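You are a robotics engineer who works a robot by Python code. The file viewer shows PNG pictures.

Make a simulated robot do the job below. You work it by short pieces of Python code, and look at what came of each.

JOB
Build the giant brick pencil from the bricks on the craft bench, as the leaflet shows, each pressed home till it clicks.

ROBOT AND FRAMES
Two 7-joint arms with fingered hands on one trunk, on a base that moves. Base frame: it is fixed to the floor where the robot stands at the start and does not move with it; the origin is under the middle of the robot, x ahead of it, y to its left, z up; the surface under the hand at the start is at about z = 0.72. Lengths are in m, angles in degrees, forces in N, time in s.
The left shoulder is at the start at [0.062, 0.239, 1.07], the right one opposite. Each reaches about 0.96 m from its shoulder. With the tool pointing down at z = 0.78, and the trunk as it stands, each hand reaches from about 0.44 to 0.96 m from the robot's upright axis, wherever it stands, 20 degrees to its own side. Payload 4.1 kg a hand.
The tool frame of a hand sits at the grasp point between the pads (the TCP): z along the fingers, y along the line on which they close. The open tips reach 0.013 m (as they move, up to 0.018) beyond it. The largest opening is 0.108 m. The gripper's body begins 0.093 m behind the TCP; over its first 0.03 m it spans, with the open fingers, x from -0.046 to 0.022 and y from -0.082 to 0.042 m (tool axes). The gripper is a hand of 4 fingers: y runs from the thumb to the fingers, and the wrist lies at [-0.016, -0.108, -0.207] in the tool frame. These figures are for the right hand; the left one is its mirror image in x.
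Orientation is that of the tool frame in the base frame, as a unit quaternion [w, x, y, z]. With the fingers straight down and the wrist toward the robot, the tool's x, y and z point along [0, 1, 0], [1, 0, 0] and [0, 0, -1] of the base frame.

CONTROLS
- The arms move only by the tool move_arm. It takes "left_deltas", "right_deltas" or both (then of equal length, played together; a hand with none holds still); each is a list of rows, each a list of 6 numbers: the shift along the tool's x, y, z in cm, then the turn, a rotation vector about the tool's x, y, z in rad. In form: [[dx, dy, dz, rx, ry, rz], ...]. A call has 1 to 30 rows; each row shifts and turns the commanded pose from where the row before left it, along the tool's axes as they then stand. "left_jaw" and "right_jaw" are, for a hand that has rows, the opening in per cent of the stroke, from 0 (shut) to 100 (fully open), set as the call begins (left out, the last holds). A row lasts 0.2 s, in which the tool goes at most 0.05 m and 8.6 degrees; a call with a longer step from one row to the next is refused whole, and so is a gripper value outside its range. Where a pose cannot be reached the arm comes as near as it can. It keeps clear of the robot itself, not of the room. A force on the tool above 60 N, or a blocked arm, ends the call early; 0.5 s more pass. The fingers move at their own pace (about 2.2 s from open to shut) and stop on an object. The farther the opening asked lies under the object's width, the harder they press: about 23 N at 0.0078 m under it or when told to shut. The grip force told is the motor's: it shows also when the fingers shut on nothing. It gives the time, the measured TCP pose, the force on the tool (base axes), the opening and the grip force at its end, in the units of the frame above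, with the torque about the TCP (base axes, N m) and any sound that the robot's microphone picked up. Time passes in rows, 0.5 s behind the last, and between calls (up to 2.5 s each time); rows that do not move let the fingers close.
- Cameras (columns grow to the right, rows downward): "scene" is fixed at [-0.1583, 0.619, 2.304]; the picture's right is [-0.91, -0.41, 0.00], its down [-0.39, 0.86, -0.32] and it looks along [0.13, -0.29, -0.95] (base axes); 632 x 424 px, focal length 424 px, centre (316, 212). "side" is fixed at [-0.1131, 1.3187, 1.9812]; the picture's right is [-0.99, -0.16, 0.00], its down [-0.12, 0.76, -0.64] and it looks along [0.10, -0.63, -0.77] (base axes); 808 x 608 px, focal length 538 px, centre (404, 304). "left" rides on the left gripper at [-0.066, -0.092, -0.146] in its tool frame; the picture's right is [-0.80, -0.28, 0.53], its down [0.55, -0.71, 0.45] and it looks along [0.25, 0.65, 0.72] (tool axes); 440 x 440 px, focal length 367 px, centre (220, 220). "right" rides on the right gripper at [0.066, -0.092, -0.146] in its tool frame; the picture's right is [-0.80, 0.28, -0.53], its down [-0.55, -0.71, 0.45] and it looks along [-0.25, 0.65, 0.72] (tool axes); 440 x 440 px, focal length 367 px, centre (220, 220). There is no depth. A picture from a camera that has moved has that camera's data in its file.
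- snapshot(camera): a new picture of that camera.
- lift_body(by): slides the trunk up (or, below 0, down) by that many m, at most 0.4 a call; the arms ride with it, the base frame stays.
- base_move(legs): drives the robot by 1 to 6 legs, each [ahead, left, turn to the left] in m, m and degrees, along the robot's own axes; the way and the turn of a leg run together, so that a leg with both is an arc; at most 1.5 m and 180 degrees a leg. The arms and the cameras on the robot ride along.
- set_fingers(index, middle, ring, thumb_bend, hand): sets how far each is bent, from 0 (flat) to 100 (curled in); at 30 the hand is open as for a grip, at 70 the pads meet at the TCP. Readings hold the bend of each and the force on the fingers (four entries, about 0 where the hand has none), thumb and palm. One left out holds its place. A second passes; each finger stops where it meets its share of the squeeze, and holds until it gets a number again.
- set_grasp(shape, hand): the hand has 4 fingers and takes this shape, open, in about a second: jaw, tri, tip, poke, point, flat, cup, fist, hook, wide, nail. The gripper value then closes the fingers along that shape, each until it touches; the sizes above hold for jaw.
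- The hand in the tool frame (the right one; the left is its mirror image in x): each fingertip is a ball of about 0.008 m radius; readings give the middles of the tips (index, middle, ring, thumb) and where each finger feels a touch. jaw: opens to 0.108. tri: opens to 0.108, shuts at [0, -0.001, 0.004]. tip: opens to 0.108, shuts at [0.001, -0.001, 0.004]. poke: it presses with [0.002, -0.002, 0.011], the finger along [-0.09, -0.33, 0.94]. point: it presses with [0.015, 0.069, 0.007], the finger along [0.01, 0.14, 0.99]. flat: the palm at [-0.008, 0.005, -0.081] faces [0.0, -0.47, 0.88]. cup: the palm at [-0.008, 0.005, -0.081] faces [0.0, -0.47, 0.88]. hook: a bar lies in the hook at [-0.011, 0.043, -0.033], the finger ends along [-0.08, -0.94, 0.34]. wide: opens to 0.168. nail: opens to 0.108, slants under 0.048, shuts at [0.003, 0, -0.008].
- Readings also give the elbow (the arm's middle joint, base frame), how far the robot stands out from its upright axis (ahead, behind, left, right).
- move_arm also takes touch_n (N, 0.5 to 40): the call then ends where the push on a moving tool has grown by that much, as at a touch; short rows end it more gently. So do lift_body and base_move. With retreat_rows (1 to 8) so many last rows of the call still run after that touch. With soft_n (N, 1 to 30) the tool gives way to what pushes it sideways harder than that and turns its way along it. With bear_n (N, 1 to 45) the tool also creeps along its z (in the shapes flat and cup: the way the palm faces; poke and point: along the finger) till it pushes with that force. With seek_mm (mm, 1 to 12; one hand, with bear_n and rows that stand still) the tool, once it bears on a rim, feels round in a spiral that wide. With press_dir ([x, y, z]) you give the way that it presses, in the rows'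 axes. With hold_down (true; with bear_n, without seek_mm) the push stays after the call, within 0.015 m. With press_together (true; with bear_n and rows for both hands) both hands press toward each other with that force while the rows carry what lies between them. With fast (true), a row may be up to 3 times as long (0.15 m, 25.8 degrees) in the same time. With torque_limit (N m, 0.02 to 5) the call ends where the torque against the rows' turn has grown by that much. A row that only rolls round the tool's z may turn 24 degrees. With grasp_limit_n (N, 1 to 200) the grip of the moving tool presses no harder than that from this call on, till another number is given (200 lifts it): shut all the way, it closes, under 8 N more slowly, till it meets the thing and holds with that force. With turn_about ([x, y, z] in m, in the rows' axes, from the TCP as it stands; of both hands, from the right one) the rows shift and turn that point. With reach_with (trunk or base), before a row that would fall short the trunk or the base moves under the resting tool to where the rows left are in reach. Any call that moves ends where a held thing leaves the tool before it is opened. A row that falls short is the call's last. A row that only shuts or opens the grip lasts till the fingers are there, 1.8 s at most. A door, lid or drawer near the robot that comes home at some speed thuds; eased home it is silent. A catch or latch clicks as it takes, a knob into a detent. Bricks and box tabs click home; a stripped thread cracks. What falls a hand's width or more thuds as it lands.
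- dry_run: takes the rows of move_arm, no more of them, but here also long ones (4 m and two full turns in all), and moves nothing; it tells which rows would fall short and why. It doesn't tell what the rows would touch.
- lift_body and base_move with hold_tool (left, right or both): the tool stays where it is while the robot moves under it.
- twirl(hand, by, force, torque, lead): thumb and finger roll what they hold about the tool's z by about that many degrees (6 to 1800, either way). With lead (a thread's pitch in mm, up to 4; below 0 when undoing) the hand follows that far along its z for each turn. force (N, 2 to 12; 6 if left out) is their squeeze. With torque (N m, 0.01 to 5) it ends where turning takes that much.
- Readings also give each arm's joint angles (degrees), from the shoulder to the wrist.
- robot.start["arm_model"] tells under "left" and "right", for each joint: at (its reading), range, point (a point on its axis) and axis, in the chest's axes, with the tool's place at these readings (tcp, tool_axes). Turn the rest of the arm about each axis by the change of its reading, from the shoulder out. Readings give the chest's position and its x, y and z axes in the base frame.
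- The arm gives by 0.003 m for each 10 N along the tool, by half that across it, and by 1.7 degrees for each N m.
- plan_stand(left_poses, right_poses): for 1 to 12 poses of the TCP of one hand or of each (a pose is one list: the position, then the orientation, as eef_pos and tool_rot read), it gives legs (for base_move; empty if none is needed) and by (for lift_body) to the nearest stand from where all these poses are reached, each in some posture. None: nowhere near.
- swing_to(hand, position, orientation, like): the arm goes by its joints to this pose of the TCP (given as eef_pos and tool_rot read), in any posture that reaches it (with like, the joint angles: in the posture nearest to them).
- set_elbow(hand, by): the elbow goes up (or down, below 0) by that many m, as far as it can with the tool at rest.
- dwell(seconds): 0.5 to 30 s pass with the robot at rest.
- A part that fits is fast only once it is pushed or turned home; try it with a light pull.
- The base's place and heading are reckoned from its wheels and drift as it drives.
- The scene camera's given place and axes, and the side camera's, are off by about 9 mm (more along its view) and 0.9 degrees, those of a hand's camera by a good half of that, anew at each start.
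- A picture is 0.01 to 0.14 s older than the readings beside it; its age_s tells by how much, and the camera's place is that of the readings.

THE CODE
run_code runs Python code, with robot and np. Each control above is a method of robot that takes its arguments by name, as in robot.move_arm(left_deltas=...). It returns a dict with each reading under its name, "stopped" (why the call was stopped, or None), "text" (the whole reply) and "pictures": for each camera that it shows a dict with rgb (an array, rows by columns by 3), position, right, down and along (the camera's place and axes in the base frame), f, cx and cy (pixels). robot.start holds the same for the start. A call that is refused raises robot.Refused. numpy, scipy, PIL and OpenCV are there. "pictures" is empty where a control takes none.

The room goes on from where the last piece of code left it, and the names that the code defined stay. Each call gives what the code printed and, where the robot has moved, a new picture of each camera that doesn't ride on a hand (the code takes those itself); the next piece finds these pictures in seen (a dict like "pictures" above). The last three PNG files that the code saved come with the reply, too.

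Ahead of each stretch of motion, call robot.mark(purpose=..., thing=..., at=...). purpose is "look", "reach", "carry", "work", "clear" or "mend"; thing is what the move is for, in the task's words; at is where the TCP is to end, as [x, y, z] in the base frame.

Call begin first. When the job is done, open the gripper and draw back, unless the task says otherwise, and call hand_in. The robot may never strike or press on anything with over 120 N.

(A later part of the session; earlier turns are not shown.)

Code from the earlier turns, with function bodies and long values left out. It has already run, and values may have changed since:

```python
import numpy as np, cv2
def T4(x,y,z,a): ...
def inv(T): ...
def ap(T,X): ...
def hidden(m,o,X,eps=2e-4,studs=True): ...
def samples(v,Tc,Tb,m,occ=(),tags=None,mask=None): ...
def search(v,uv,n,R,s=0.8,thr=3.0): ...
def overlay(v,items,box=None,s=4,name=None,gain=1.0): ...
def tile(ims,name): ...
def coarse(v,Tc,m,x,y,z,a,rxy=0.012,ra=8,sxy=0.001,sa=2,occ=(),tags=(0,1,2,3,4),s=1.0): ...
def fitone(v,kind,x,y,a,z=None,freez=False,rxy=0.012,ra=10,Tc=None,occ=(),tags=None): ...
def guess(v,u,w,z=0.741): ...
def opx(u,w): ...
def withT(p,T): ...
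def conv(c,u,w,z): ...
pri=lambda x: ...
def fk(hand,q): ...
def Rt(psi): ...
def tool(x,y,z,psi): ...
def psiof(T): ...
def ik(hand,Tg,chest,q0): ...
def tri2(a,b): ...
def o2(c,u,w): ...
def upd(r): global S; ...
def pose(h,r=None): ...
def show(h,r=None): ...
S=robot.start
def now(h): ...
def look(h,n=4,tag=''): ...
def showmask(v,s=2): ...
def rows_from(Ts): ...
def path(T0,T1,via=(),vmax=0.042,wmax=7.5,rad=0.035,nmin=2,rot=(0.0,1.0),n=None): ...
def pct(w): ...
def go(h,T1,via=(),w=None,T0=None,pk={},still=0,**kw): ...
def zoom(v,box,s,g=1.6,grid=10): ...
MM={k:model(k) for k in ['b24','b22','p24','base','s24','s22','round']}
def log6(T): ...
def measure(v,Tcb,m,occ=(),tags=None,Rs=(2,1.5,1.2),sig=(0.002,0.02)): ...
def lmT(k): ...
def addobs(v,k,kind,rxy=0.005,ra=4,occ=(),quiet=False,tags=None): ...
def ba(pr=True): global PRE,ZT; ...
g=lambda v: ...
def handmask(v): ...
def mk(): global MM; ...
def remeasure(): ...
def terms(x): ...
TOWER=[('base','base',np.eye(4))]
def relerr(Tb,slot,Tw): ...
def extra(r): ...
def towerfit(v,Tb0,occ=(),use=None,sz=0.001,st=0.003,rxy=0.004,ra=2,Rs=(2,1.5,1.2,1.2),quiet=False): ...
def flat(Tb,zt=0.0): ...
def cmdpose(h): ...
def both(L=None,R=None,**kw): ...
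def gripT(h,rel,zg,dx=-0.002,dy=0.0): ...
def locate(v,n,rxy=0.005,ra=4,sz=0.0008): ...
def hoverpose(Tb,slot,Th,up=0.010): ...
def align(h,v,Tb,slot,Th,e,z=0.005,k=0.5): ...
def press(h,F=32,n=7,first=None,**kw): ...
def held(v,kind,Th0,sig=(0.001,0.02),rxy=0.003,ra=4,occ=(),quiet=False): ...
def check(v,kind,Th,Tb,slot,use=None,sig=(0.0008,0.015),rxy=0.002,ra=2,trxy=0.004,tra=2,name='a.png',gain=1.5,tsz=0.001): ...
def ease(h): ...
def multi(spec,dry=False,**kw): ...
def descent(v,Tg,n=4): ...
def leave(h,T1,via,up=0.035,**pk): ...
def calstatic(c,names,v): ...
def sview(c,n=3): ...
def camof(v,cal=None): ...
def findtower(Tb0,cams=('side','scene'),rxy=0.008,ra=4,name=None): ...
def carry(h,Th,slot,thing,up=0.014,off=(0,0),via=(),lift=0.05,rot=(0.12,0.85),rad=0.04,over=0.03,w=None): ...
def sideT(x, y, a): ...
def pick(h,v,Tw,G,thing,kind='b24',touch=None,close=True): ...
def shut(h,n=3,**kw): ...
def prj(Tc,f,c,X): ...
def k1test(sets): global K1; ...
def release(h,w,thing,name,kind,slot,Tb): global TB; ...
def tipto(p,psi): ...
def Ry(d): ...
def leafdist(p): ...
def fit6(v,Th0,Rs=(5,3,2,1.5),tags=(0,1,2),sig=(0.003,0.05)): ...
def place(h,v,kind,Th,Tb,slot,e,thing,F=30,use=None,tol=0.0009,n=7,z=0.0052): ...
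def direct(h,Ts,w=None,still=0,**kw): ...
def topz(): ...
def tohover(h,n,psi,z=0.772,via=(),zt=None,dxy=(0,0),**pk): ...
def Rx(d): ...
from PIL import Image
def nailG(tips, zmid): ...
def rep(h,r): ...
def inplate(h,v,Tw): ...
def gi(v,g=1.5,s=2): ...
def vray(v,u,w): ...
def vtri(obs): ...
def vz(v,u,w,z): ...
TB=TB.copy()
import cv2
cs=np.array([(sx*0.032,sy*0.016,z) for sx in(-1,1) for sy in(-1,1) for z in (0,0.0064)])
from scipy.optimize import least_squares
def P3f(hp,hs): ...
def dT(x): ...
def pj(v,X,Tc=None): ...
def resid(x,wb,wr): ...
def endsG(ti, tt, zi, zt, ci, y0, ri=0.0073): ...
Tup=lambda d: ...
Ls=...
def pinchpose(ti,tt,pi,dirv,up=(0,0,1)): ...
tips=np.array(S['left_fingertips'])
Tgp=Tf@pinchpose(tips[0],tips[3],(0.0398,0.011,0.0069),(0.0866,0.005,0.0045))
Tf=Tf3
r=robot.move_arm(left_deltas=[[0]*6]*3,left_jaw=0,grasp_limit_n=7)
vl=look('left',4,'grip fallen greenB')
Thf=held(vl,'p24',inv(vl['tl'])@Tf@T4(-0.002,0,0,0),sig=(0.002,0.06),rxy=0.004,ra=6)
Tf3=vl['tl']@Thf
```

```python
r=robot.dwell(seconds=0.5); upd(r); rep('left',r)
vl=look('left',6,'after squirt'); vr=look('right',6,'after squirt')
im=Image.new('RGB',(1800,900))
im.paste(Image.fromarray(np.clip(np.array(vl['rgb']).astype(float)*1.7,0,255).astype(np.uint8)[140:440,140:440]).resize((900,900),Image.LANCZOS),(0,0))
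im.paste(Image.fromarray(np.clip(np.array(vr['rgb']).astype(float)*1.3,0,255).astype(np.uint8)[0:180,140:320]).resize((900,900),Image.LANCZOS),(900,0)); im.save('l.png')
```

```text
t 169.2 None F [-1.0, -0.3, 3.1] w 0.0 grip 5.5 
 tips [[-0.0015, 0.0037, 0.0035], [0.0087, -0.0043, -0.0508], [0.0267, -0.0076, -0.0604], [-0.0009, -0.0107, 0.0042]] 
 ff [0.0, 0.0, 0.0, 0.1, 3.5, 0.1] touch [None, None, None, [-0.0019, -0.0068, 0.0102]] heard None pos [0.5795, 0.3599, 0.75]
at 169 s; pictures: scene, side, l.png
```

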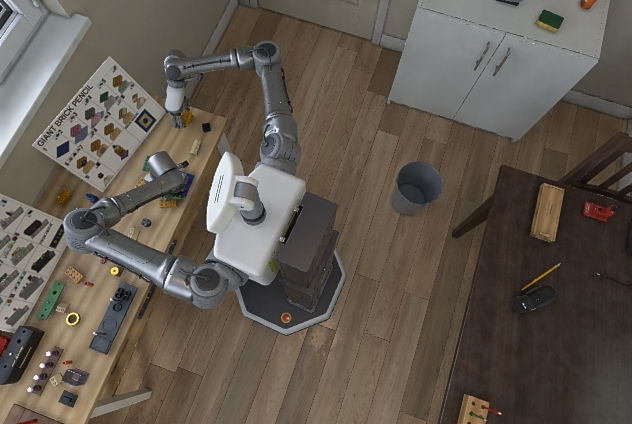

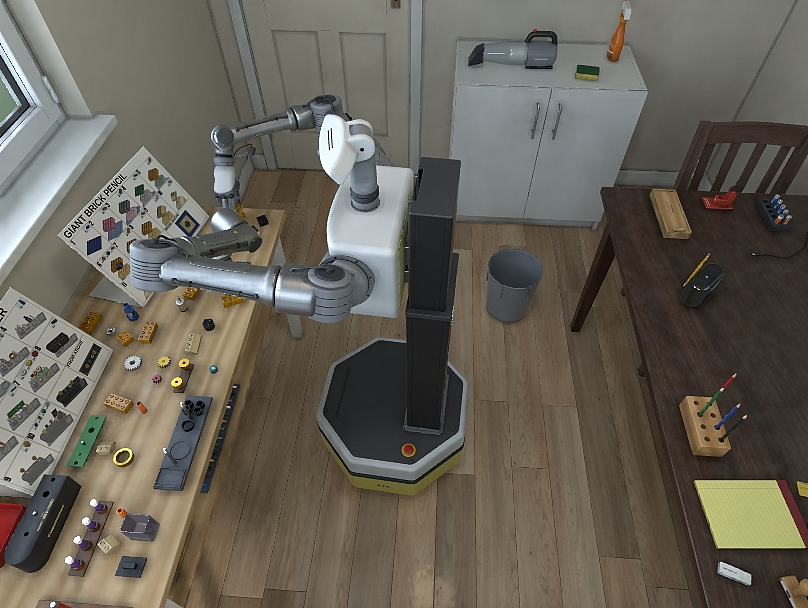

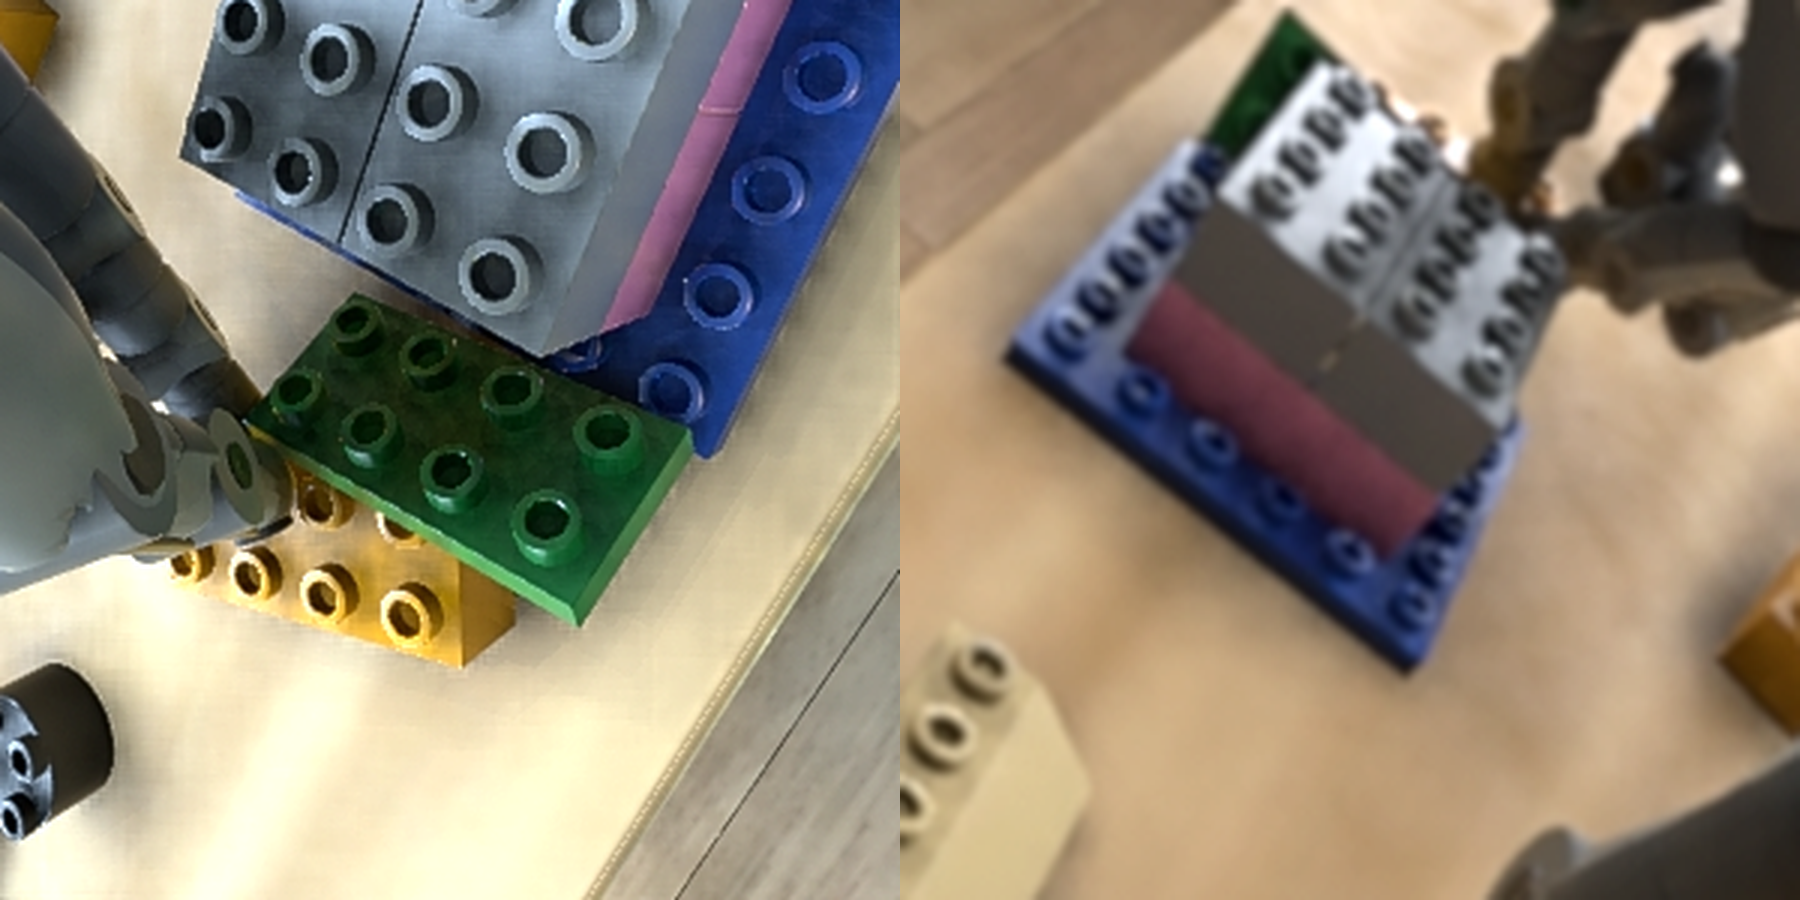

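```python
L,W,hp,hs=0.0319,0.0159,0.0064,0.0042
P3=np.array([(L,-W,hp),(L,W,hp),(-L,-W,hp),(-L,W,hp),(-L,W,0),(-L,-W,0)]+[(x,-0.008,hp+hs) for x in(.024,.008,-.008,-.024)]+[(x,0.008,hp+hs) for x in(.024,.008,-.008,-.024)])
p2=np.array([(358,293),(246,414),(689,428),(574,604),(581,626),(693,455),(355,322),(427,355),(511,388),(607,432),(297,392),(369,428),(450,470),(546,517)])/3+140
def pnp(v,P3,p2):
    Kc=np.array([[v['f'],0,v['cx']],[0,v['f'],v['cy']],[0,0,1.]])
    ok_,rv,tv=cv2.solvePnP(P3.astype(float),p2.astype(float),Kc,None,flags=cv2.SOLVEPNP_SQPNP)
    Tcb=np.eye(4);Tcb[:3,:3]=cv2.Rodrigues(rv)[0];Tcb[:3,3]=tv.ravel(); return camof(v)@Tcb
Tf=pnp(vl,P3,p2); print(np.round(Tf,4))
Thf=held(vl,'p24',inv(vl['tl'])@Tf,sig=(0.004,0.1),rxy=0.001,ra=1); Tf=vl['tl']@Thf
print(np.round(Tf,4)); print(np.round(ap(Tf,cs),4))
TBl=towerfit(vl,TB)[0]
print('in tower frame', np.round(ap(inv(TBl),ap(Tf,cs))*1000,1))
# yellow brick
H=0.0192
P3y=np.array([(x,0.008,H+hs) for x in(.024,.008,-.008,-.024)]+[(-0.008,-0.008,H+hs),(-L,W,H),(-L,W,0)])
p2y=np.array([(187,563),(253,575),(327,593),(409,614),(320,503),(462,667),(516,622)])/3+140
for k in range(4): print(np.round(vz(vl,*p2y[k],0.719+H+hs),4))
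print(np.round(vz(vl,*p2y[5],0.719+H),4),np.round(vz(vl,*p2y[6],0.719),4))
print('tips',np.round(ap(vl['tl'],np.array(S['left_fingertips'])),4))
```

```text
[[ 0.9486 -0.1096  0.2969  0.5464]
 [ 0.2933  0.6567 -0.6948  0.343 ]
 [-0.1188  0.7461  0.6551  0.7331]
 [ 0.      0.      0.      1.    ]]
held: in tool mm [-34.1 -20.6  13.2] | world [0.5461 0.3426 0.7341] yaw 17.2 tilt [ 16.74 -39.5 ] 271 0.302 0.83
[[ 0.9492 -0.117   0.2922  0.5461]
 [ 0.2938  0.662  -0.6895  0.3426]
 [-0.1128  0.7403  0.6628  0.7341]
 [ 0.      0.      0.      1.    ]]
[[0.5176 0.3226 0.7259]
 [0.5195 0.3182 0.7301]
 [0.5139 0.3438 0.7495]
 [0.5158 0.3393 0.7538]
 [0.5784 0.3414 0.7186]
 [0.5803 0.337  0.7229]
 [0.5746 0.3626 0.7423]
 [0.5765 0.3581 0.7466]]
tower top [0.5693 0.2812 0.7645] dz mm -0.42 yaw 7.46 tilt [-0.1   0.07] 864 0.304 0.79
in tower frame [[-45.9  47.8   6.3]
 [-44.6  43.1  10.5]
 [-46.8  69.2  30. ]
 [-45.5  64.6  34.3]
 [ 16.8  58.5  -1. ]
 [ 18.1  53.9   3.2]
 [ 15.8  80.   22.7]
 [ 17.1  75.4  27. ]]
[0.5762 0.3934 0.7424]
[0.5633 0.3841 0.7424]
[0.5499 0.3754 0.7424]
[0.5364 0.3669 0.7424]
[0.5261 0.3705 0.7382] [0.5261 0.3701 0.719 ]
tips [[0.5823 0.3604 0.7453]
 [0.5918 0.3452 0.7981]
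 [0.5978 0.3567 0.8142]
 [0.5694 0.3644 0.7503]]
at 169 s; pictures: none, as the robot has not moved
```

```python
ti,tt=[0.0,0.0431,0.0041],[0.0052,-0.0430,0.0037]
upv=(0,np.sin(np.radians(20)),np.cos(np.radians(20)))
Tgp=Tf@pinchpose(ti,tt,(0.0428,0.0015,0.0034),(1,0,0),upv)
Thov=Tgp@T4(0,0,-0.024,0)
print(np.round(Tgp,4)); print(np.round(ap(Tgp,np.array([ti,tt])),4))
T0=now('left')
Ls=path(T0,Thov,via=[tuple((T0@T4(0,0,-0.03,0))[:3,3]+np.array([-0.006,0.006,0.004]))],rot=(0.25,0.95),rad=0.02,n=8)
for T in Ls: print(np.round(T[:3,3],3), np.round(ap(inv(TBl)@T,np.array([[0,0.043,0.004],[0,-0.043,0.004],[0.009,0.02,-0.04]]))*1000).tolist())
multi({'left':(Ls+[Tgp],None)},dry=True)
```

```text
[[-0.2668  0.9359 -0.2302  0.5482]
 [ 0.8388  0.3431  0.4228  0.3373]
 [ 0.4747 -0.0803 -0.8765  0.7397]
 [ 0.      0.      0.      1.    ]]
[[0.5876 0.3538 0.7326]
 [0.5057 0.3284 0.7424]]
[0.58  0.361 0.75 ] [[58.0, 65.0, 11.0], [-17.0, 94.0, 44.0], [50.0, 58.0, 60.0]]
[0.581 0.357 0.762] [[58.0, 62.0, 23.0], [-17.0, 91.0, 56.0], [50.0, 54.0, 72.0]]
[0.58  0.354 0.77 ] [[58.0, 61.0, 32.0], [-20.0, 84.0, 62.0], [49.0, 53.0, 81.0]]
[0.576 0.348 0.773] [[55.0, 60.0, 38.0], [-26.0, 75.0, 63.0], [44.0, 51.0, 86.0]]
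[0.571 0.343 0.772] [[51.0, 60.0, 39.0], [-32.0, 67.0, 60.0], [38.0, 48.0, 86.0]]
[0.566 0.339 0.769] [[46.0, 60.0, 38.0], [-39.0, 58.0, 55.0], [32.0, 47.0, 84.0]]
[0.561 0.334 0.766] [[40.0, 60.0, 37.0], [-44.0, 50.0, 49.0], [25.0, 45.0, 82.0]]
[0.557 0.33  0.763] [[36.0, 60.0, 36.0], [-48.0, 44.0, 44.0], [20.0, 44.0, 81.0]]
[0.554 0.327 0.761] [[32.0, 59.0, 34.0], [-52.0, 40.0, 41.0], [16.0, 42.0, 79.0]]
every row is in reach
left fingertips at the last pose, as now bent (base frame): [[0.551, 0.339, 0.734], [0.553, 0.322, 0.788], [0.547, 0.332, 0.804], [0.537, 0.335, 0.735]]
at 169 s; pictures: scene, side
```

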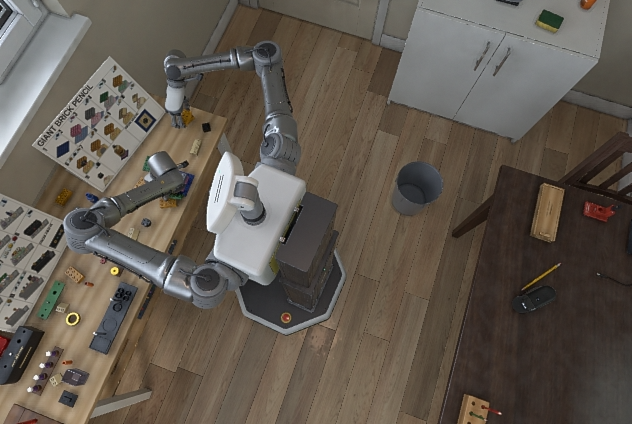

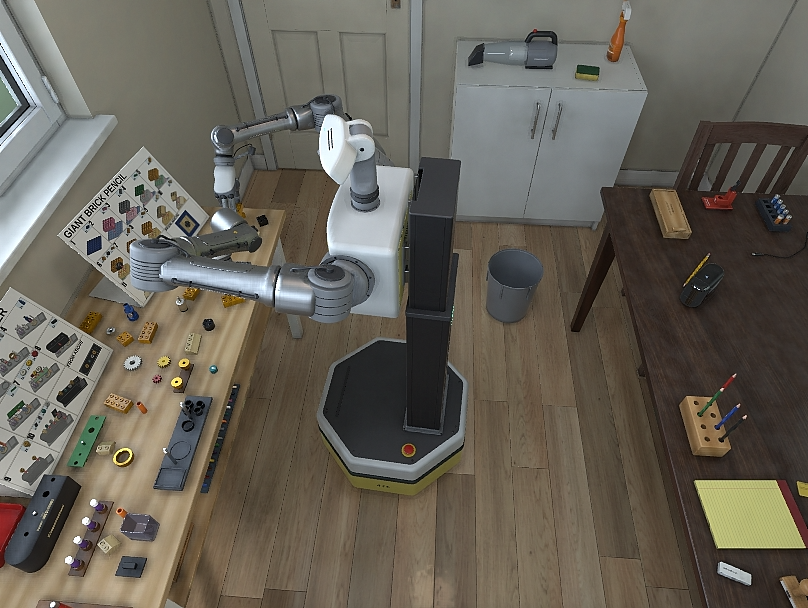

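```python
robot.mark(purpose='mend',thing='green 2x4 plate',at=[float(x) for x in Tgp[:3,3]])
r=multi({'left':(Ls,0.0705)})
rep('left',S)
vl=look('left',6,'hover fallen greenB 2')
Thf=held(vl,'p24',inv(vl['tl'])@Tf,sig=(0.002,0.03),rxy=0.003,ra=3)
Tf3=vl['tl']@Thf; print(np.round(Tf3,4)); print('shift in plate frame',np.round((inv(Tf)@Tf3)[:3,3]*1000,1))
inplate('left',vl,Tf3)
overlay(vl,[(camof(vl),Tf3,MM['p24'])],box=(130,190,350,410),s=5,name='a.png',gain=1.7)
```

```text
left rows 8 t 171.3 pos [0.5525 0.3272 0.762 ] err mm [-1.2  0.   1.3] psi 20.02 tilt [-13.14  24.48] F [-1.0, -0.4, -0.1] w 0.0759 q [ 100.   10. -102.  109.   81. -100.  128.]
stop None heard None
t 171.3 None F [-1.0, -0.4, -0.1] w 0.0759 grip 0.1 
 tips [[0.0, 0.0424, 0.0049], [0.0087, -0.0043, -0.0508], [0.0267, -0.0076, -0.0604], [0.0047, -0.0431, 0.0022]] 
 ff [0.1, 0.0, 0.0, 0.0, 0.0, 0.0] touch None heard None pos [0.5511, 0.3275, 0.7598]
held: in tool mm [-1.79 -1.87 32.49] | world [0.5438 0.3389 0.7329] yaw 15.24 tilt [ 15.8  -39.72] 137 0.404 0.64
[[ 0.9573 -0.0872  0.2757  0.5438]
 [ 0.2609  0.6719 -0.6932  0.3389]
 [-0.1248  0.7355  0.666   0.7329]
 [ 0.      0.      0.      1.    ]]
shift in plate frame [-3.2 -3.   1.1]
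tips in plate [[43.9, 14.9, 24.0], [-3.5, 37.6, 75.0], [-41.7, 12.6, 27.6]]
at 171 s; pictures: scene, side, a.png
```

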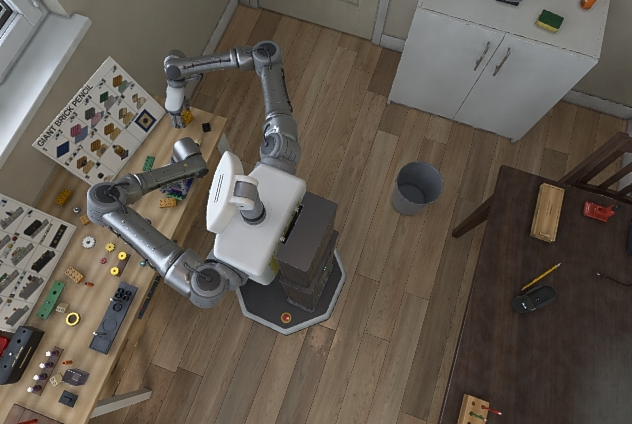

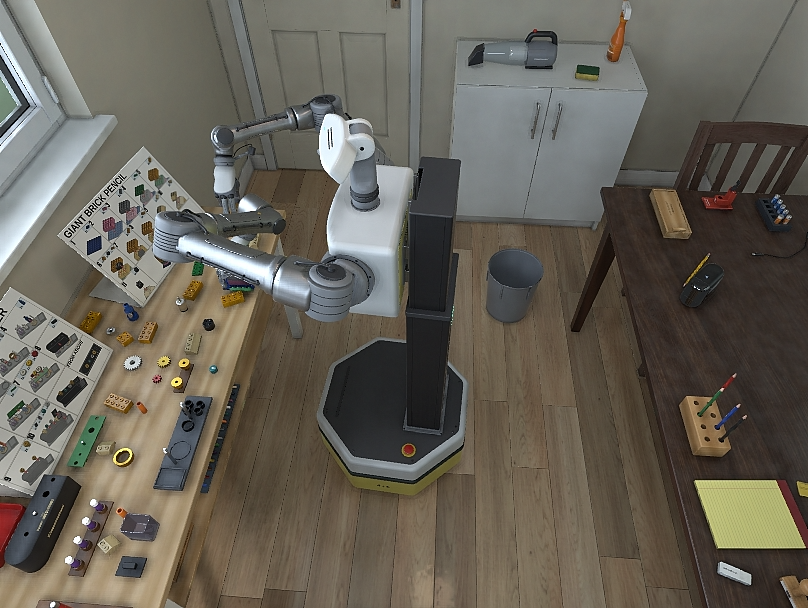

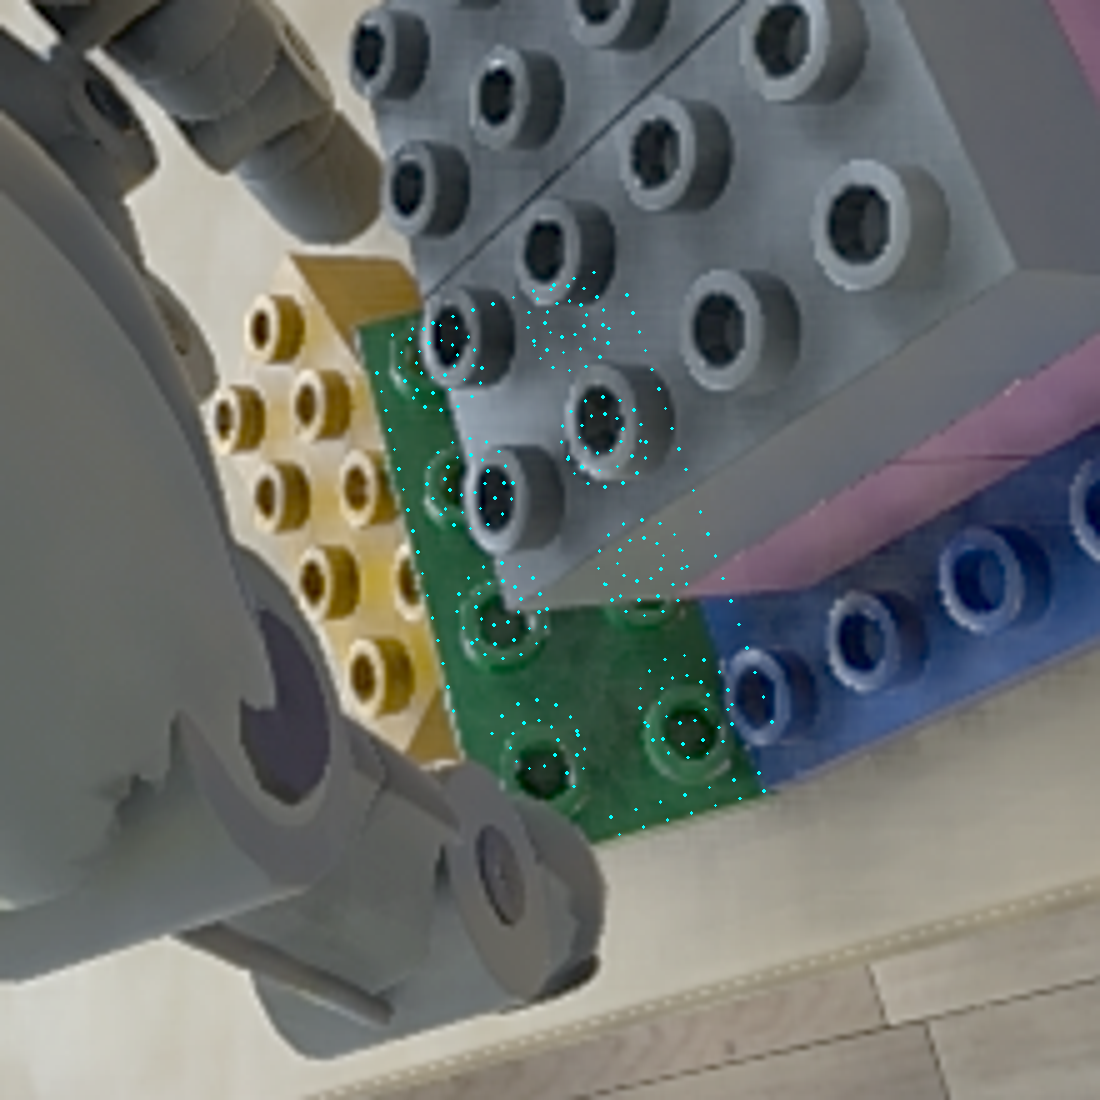

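```python
vl=look('left',6,'hover fallen greenB 2b')
TB2=towerfit(vl,TB)[0]
Tf_t=TB2@inv(TBl)@Tf
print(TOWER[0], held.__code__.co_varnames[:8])
occ=[(TB2@t[2] if isinstance(t[2],np.ndarray) else None, MM[t[1]]) for t in TOWER] if isinstance(TOWER[0],(tuple,list)) else None
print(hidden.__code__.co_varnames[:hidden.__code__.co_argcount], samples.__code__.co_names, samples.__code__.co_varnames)
overlay(vl,[(camof(vl),Tf_t,MM['p24'])],box=(170,230,310,380),s=7,name='a.png',gain=1.9)
print(np.round(Tf_t,4))
```

```text
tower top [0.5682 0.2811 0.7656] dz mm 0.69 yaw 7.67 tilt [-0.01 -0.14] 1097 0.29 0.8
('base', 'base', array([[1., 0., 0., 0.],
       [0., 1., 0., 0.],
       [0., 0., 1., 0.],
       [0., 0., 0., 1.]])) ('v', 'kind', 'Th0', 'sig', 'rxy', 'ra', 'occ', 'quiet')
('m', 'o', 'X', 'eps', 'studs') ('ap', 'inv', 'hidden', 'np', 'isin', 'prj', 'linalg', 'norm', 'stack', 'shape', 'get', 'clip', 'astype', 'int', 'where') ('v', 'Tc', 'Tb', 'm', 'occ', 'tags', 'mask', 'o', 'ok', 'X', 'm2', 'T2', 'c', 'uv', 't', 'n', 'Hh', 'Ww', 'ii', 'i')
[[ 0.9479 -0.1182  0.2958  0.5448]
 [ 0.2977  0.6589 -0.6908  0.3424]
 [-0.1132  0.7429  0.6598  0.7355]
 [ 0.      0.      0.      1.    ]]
at 171 s; pictures: a.png
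```

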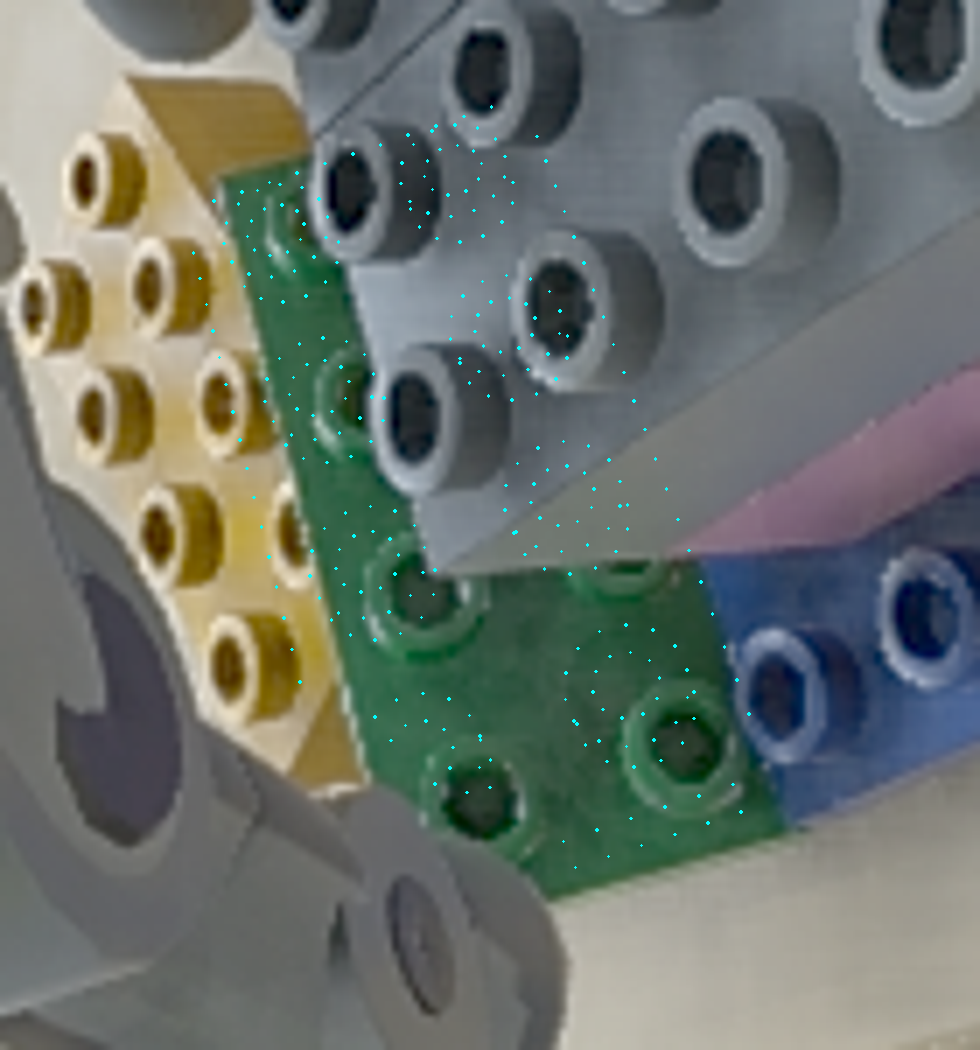

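```python
P3=np.array([(L,W,hp),(-L,-W,hp),(-.024,-.008,hp+hs),(-.024,.008,hp+hs),(-.008,.008,hp+hs),(.008,.008,hp+hs),(.024,.008,hp+hs)])
p2=np.array([(217,183),(793,828),(684,745),(481,800),(425,597),(365,403),(313,228)])/7+np.array([170,230])
def resid(x):
    T=Tf_t@dT(x)
    r1=(pj(vl,ap(T,P3))-p2).ravel()/0.4
    zb=ap(inv(TB2)@T,np.array([[L,-W,0]]))[0,2]
    return np.r_[r1,zb/0.001,x[:3]/0.005,x[3:]/0.08]
s=least_squares(resid,np.zeros(6),x_scale=np.r_[[1e-3]*3,[0.02]*3]); print(np.round(s.x,4),np.round(s.fun,1))
Tf4=Tf_t@dT(s.x)
def towocc(Tb,v=None): return [(MM[t[1]],Tb@t[2]) for t in TOWER]
try:
    Thf=held(vl,'p24',inv(vl['tl'])@Tf4,sig=(0.001,0.03),rxy=0.001,ra=1,occ=towocc(inv(vl['tl'])@TB2))
    Tf5=vl['tl']@Thf
    print(np.round((inv(Tf4)@Tf5)[:3,3]*1000,1))
except Exception as ex: print('ERR',ex); Tf5=Tf4
for T in (Tf4,Tf5):
    print(np.round(ap(inv(TB2),ap(T,cs))*1000,1).tolist()); inplate('left',vl,T)
overlay(vl,[(camof(vl),Tf5,MM['p24'],towocc(TB2))],box=(170,230,310,380),s=7,name='a.png',gain=1.9)
```

```text
[ 0.0012 -0.0014 -0.0049  0.152  -0.2525 -0.0099] [-2.8 -0.2  2.9 -0.1 -2.2 -0.2 -0.9  0.3 -1.1 -0.2  1.4  0.9  2.2 -0.5
 -2.2  0.2 -0.3 -1.   1.9 -3.2 -0.1]
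held: in tool mm [ 2.41  1.83 36.49] | world [0.5452 0.3454 0.7311] yaw 6.16 tilt [  4.28 -47.55] 162 0.37 0.72
[0.6 0.2 0. ]
[[-46.6, 59.0, -4.3], [-46.9, 53.7, -0.8], [-46.9, 76.7, 22.4], [-47.2, 71.3, 25.9], [17.3, 56.7, -2.3], [17.0, 51.4, 1.3], [17.1, 74.4, 24.4], [16.8, 69.0, 28.0]]
tips in plate [[46.8, 15.0, 17.1], [12.4, 47.2, 73.1], [-35.7, 16.6, 40.2]]
[[-46.1, 58.7, -3.9], [-46.3, 53.4, -0.4], [-46.3, 76.5, 22.7], [-46.6, 71.1, 26.2], [17.9, 57.0, -2.3], [17.6, 51.7, 1.3], [17.6, 74.8, 24.3], [17.4, 69.5, 27.9]]
tips in plate [[46.0, 14.7, 17.7], [11.0, 46.8, 73.4], [-36.7, 16.3, 39.8]]
at 171 s; pictures: a.png
```

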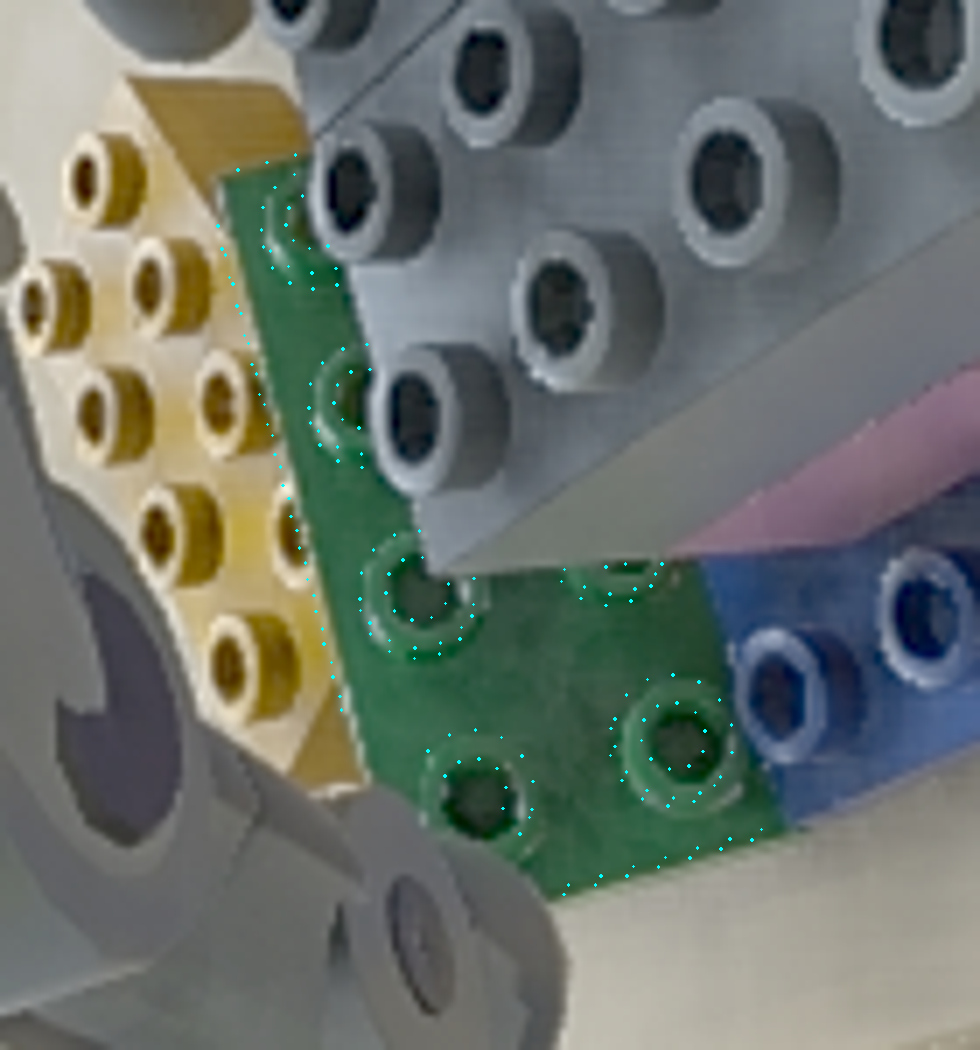

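```python
vr=look('right',8,'fallen 3')
TBr=towerfit(vr,TB,rxy=0.008)[0]
Tcr=TB2@inv(TBr)@camof(vr)
a=np.clip(np.array(vr['rgb']).astype(float)*1.6,0,255).astype(np.uint8)
Image.fromarray(a[0:80,165:265]).resize((1200,960),Image.BICUBIC).save('r.png')
a=np.clip(np.array(vl['rgb']).astype(float)*2.6,0,255).astype(np.uint8)
Image.fromarray(a[240:370,190:300]).resize((1100,1300),Image.BICUBIC).save('l.png')
Kc=np.array([[vl['f'],0,vl['cx']],[0,vl['f'],vl['cy']],[0,0,1.]])
from numpy.random import default_rng
rng=default_rng(0); sols=[]
def resid(x):
    T=Tf_t@dT(x); return (pj(vl,ap(T,P3))-p2).ravel()/0.4
for k in range(30):
    s=least_squares(resid,np.r_[rng.normal(0,0.003,3),rng.normal(0,0.3,3)],x_scale=np.r_[[1e-3]*3,[0.02]*3])
    if not any(np.abs(s.x-q).max()<0.002 for q in sols):
        sols.append(s.x); T=Tf_t@dT(s.x); print(round(s.cost,1),np.round(s.x,3),np.round(ap(inv(TB2),ap(T,cs[::2]))*1000,1).tolist())
```

```text
tower top [0.572  0.2736 0.7655] dz mm 0.57 yaw 7.14 tilt [-0.22 -0.06] 785 0.41 0.69
14.3 [ 0.002 -0.001 -0.006  0.178 -0.257 -0.006] [[-46.3, 60.4, -5.2], [-46.6, 77.4, 21.9], [17.6, 58.0, -2.9], [17.3, 74.9, 24.2]]
at 171 s; pictures: r.png, l.png
```

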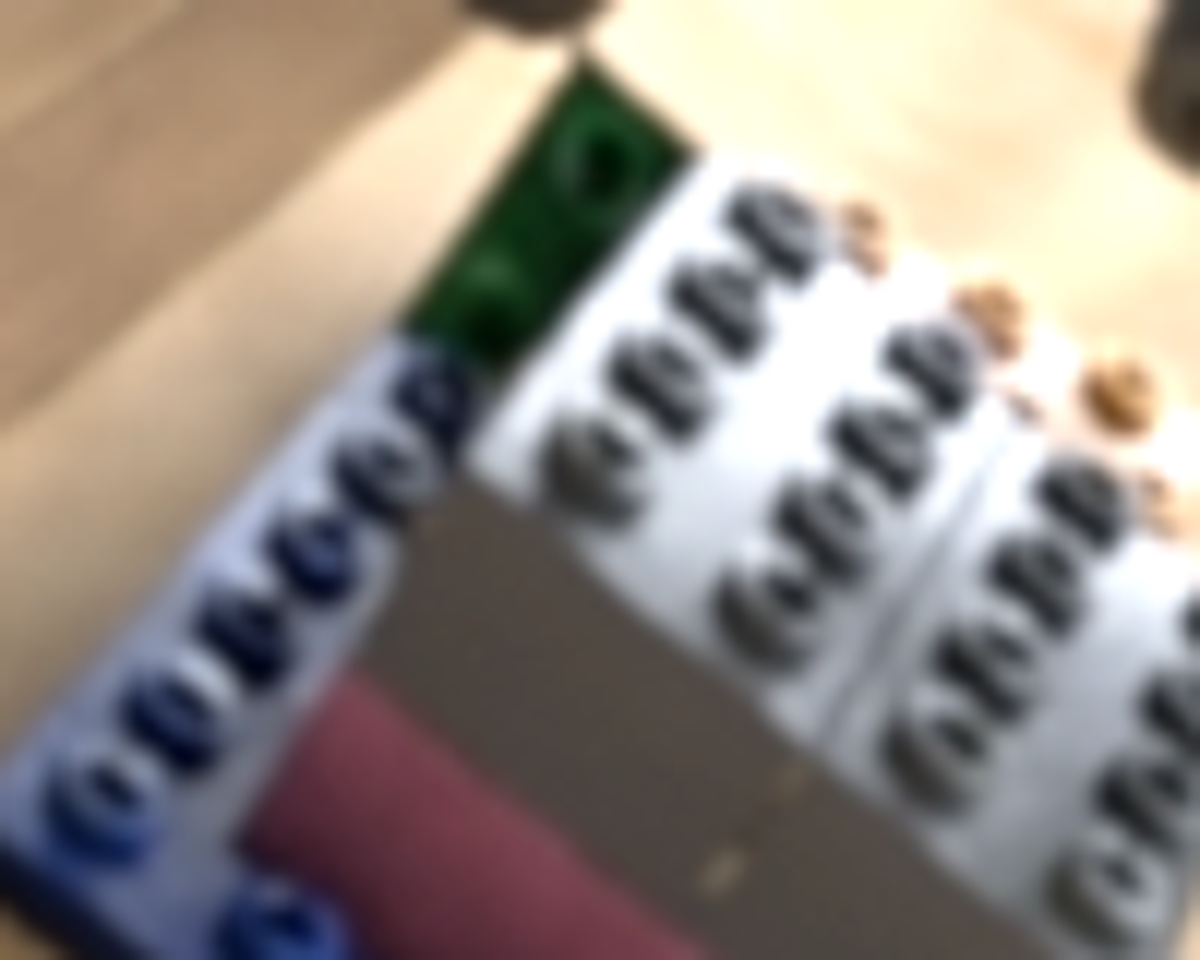

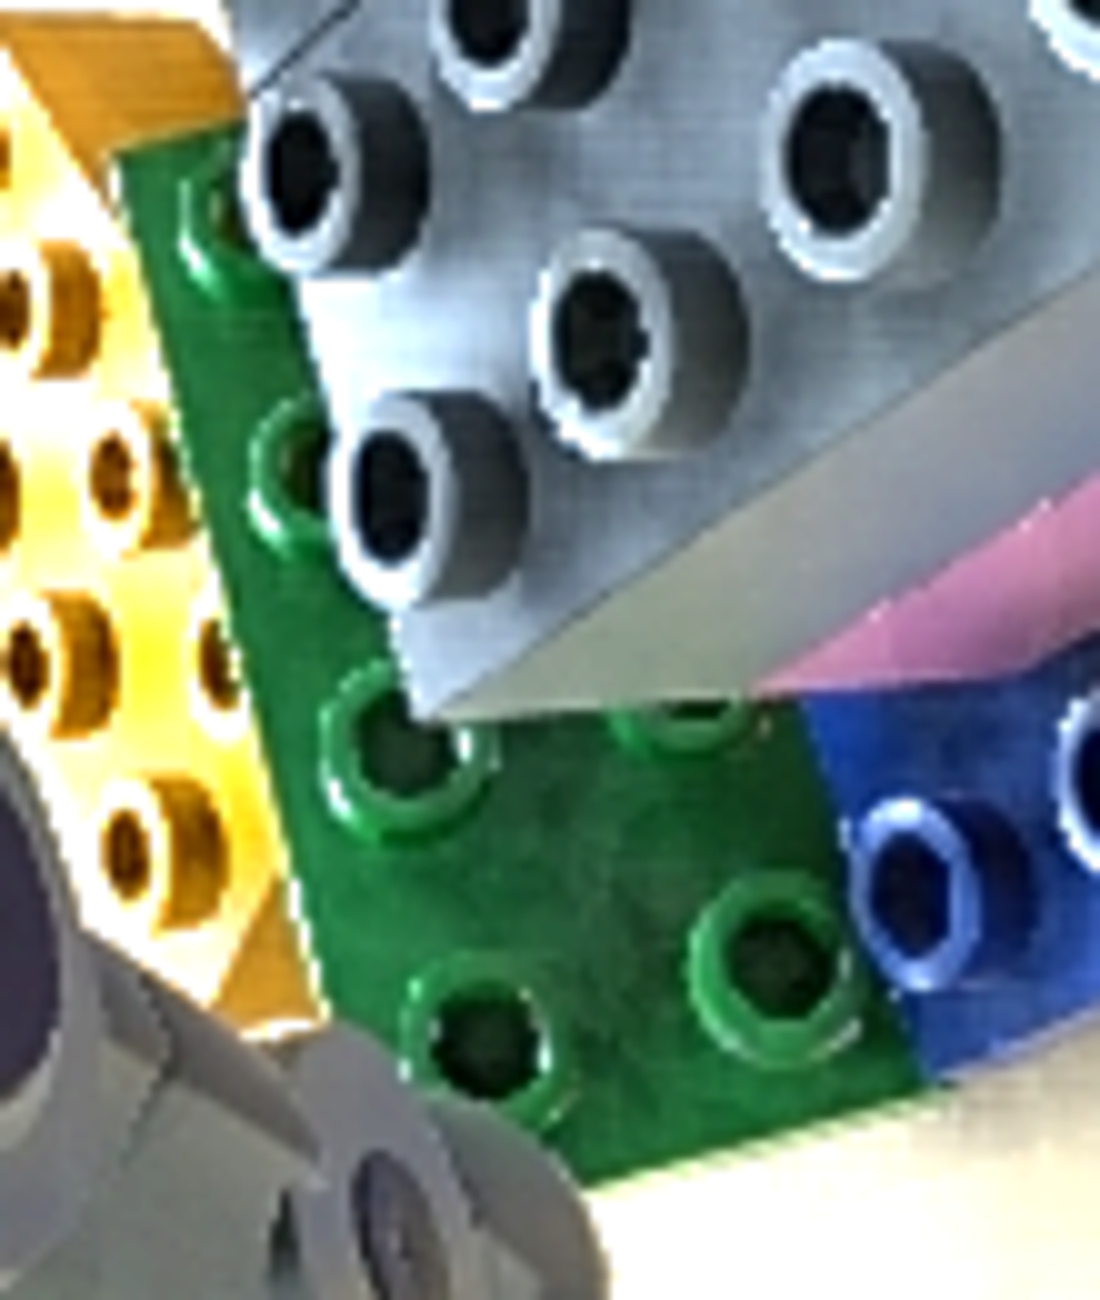

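```python
P3=np.array([(L,W,hp),(-.024,-.008,hp+hs),(-.024,.008,hp+hs),(-.008,.008,hp+hs),(.008,.008,hp+hs)])
p2=np.array([(115,156),(781,963),(487,1040),(407,750),(322,467)])/10+np.array([190,240])
P3r=np.array([(-L,W,hp)]); p2r=np.array([(585,45)])/12+np.array([165,0])
def lined(A,B,p):
    a,b=A,B; n=np.array([b[1]-a[1],a[0]-b[0]]); n/=np.linalg.norm(n); return (p-a)@n
def resid(x,wb=1):
    T=Tf_t@dT(x); r1=(pj(vl,ap(T,P3))-p2).ravel()/0.4
    c=pj(vl,ap(T,np.array([(L,W,hp),(-L,W,hp),(-L,-W,hp)])))
    r2=[lined(c[0],c[1],np.array([328,1015])/10+np.array([190,240]))/0.3,lined(c[1],c[2],np.array([590,1188])/10+np.array([190,240]))/0.3,lined(c[1],c[2],np.array([920,1092])/10+np.array([190,240]))/0.3]
    zb=ap(inv(TB2)@T,np.array([[L,-W,0],[-L,-W,0]]))[:,2]
    r3=(pj(vr,ap(T,P3r),Tcr)-p2r).ravel()/1.0
    return np.r_[r1,r2,r3,(zb+0.0003)/0.0007*wb]
for wb in (0,1):
    s=least_squares(resid,np.zeros(6),args=(wb,),x_scale=np.r_[[1e-3]*3,[0.02]*3]); T=Tf_t@dT(s.x)
    print(np.round(s.fun,1)); print(np.round(ap(inv(TB2),ap(T,cs[::2]))*1000,1).tolist()); inplate('left',vl,T)
Tf4=T
Thf=held(vl,'p24',inv(vl['tl'])@Tf4,sig=(0.0007,0.015),rxy=0.0005,ra=0.5,occ=towocc(inv(vl['tl'])@TB2)); Tf5=vl['tl']@Thf
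print(np.round(ap(inv(TB2),ap(Tf5,cs[::2]))*1000,1).tolist()); inplate('left',vl,Tf5)
overlay(vl,[(camof(vl),Tf5,MM['p24'],towocc(TB2))],box=(170,230,310,380),s=7,name='a.png',gain=1.9)
print(np.round(Tf5,4))
```

```text
[-0.8 -0.2 -0.6 -1.5 -0.7  0.6 -0.7 -1.2  2.   0.6  0.3  0.6  0.7 -2.7
  2.3  0.  -0. ]
[[-48.1, 52.1, -0.4], [-48.0, 72.4, 24.2], [15.9, 51.5, -0.3], [16.0, 71.8, 24.4]]
tips in plate [[47.1, 14.9, 15.5], [10.3, 40.9, 73.2], [-36.2, 13.6, 35.4]]
[-0.8 -0.1 -0.6 -1.5 -0.7  0.5 -0.7 -1.3  2.   0.6  0.3  0.6  0.7 -2.7
  2.3  0.1 -0.1]
[[-48.1, 52.1, -0.4], [-48.0, 72.4, 24.3], [15.9, 51.5, -0.3], [16.0, 71.8, 24.4]]
tips in plate [[47.1, 14.9, 15.6], [10.2, 40.9, 73.2], [-36.2, 13.6, 35.3]]
held: in tool mm [-0.07 -0.99 32.71] | world [0.5441 0.3407 0.7335] yaw 7.49 tilt [  5.67 -44.09] 168 0.432 0.7
[[-47.9, 52.3, 0.1], [-48.0, 72.5, 24.8], [16.1, 52.1, 0.3], [16.0, 72.3, 25.0]]
tips in plate [[47.1, 14.1, 15.6], [10.1, 40.5, 72.9], [-36.4, 13.3, 35.1]]
[[ 0.9915 -0.0851  0.0989  0.5441]
 [ 0.1304  0.6253 -0.7694  0.3407]
 [ 0.0037  0.7758  0.631   0.7335]
 [ 0.      0.      0.      1.    ]]
at 171 s; pictures: a.png
```

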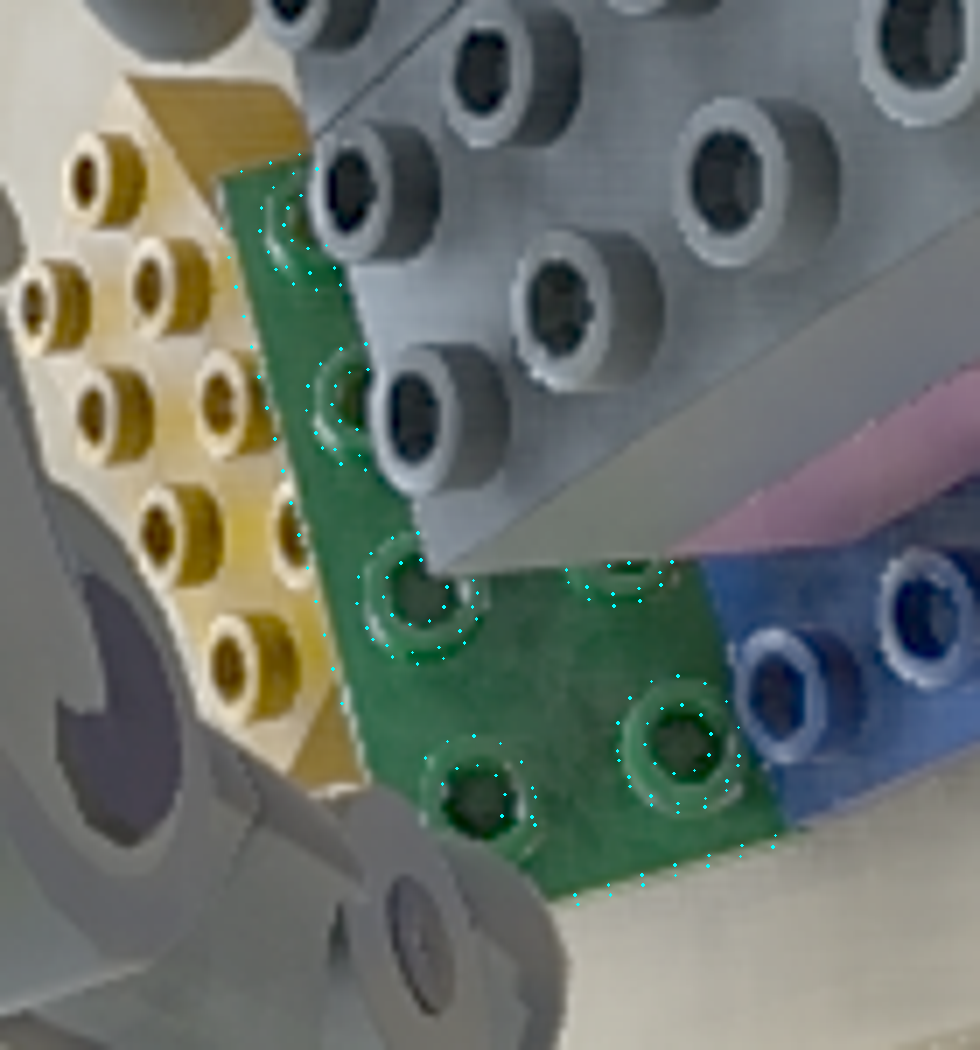

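```python
Tf=Tf5
tips=np.array(S['left_fingertips']); ti=(tips[0]+np.array([0,0.0435,0.0041]))/2; tt=(tips[3]+np.array([0.0052,-0.0433,0.0037]))/2
upv=(0,np.sin(np.radians(33)),np.cos(np.radians(33)))
Lh=np.linalg.norm(ti-tt)/2
Tgp=Tf@pinchpose(ti,tt,(Lh,0.001,0.0032),(1,0,0),upv)
Ta=Tgp@T4(0,0,-0.018,0)
Ls=path(vl['tl'],Ta,n=3)+[Tgp@T4(0,0,-0.008,0),Tgp@T4(0,0,-0.002,0),Tgp]
for T in Ls: print(np.round(ap(inv(Tf)@T,np.array([ti,tt]))*1000).tolist(), np.round(ap(inv(TB2)@T,np.array([ti,tt,[0,0.055,-0.028]]))*1000).tolist())
r=multi({'left':(Ls,None)}); rep('left',S)
vl=look('left',6,'at fallen greenB 2')
TB2=towerfit(vl,TB2)[0]
Thf=held(vl,'p24',inv(vl['tl'])@Tf,sig=(0.001,0.015),rxy=0.003,ra=1,occ=towocc(inv(vl['tl'])@TB2)); Tf5=vl['tl']@Thf
print(np.round(ap(inv(TB2),ap(Tf5,cs[::2]))*1000,1).tolist()); inplate('left',vl,Tf5)
overlay(vl,[(camof(vl),Tf5,MM['p24'],towocc(TB2))],box=(140,200,320,400),s=6,name='a.png',gain=1.9)
```

```text
[[48.0, 14.0, 16.0], [-37.0, 13.0, 34.0]] [[32.0, 59.0, 34.0], [-53.0, 44.0, 44.0], [49.0, 47.0, 61.0]]
[[46.0, 13.0, 17.0], [-39.0, 13.0, 29.0]] [[30.0, 58.0, 33.0], [-55.0, 48.0, 41.0], [46.0, 46.0, 62.0]]
[[45.0, 12.0, 17.0], [-41.0, 12.0, 24.0]] [[29.0, 56.0, 33.0], [-57.0, 52.0, 36.0], [42.0, 46.0, 63.0]]
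[[43.0, 11.0, 18.0], [-43.0, 11.0, 18.0]] [[27.0, 55.0, 33.0], [-60.0, 55.0, 32.0], [38.0, 45.0, 64.0]]
[[43.0, 5.0, 10.0], [-43.0, 5.0, 10.0]] [[27.0, 58.0, 23.0], [-59.0, 58.0, 23.0], [38.0, 49.0, 55.0]]
[[43.0, 2.0, 5.0], [-43.0, 2.0, 5.0]] [[27.0, 60.0, 17.0], [-59.0, 60.0, 17.0], [38.0, 50.0, 49.0]]
[[43.0, 1.0, 3.0], [-43.0, 1.0, 3.0]] [[27.0, 60.0, 15.0], [-59.0, 61.0, 15.0], [38.0, 51.0, 47.0]]
left rows 6 t 173.0 pos [0.5467 0.3361 0.736 ] err mm [ 1.8  0.7 -3. ] psi 10.49 tilt [-1.17 17.52] F [0.5, 0.1, 0.1] w 0.0759 q [  98.   14. -109.  122.   62.  -96.  138.]
stop None heard None
t 173.0 None F [0.5, 0.1, 0.1] w 0.0759 grip 0.0 
 tips [[0.0, 0.0424, 0.0049], [0.0087, -0.0043, -0.0508], [0.0267, -0.0076, -0.0604], [0.0047, -0.0431, 0.0022]] 
 ff [0.0, 0.1, 0.1, 0.0, 0.1, 0.0] touch None heard None pos [0.5466, 0.3357, 0.7359]
tower top [0.5692 0.2812 0.764 ] dz mm -1.63 yaw 7.67 tilt [ 0.01 -0.04] 1061 0.34 0.76
held: in tool mm [ 2.32 -1.5   5.01] | world [0.5447 0.3396 0.7319] yaw 6.98 tilt [  5.83 -44.2 ] 153 0.371 0.69
[[-48.7, 51.5, 0.6], [-48.2, 71.6, 25.5], [15.3, 50.7, -0.1], [15.8, 70.8, 24.8]]
tips in plate [[43.9, 1.5, 0.6], [-4.8, 35.7, 43.2], [-41.7, 0.3, 1.7]]
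at 173 s; pictures: scene, side, a.png
```

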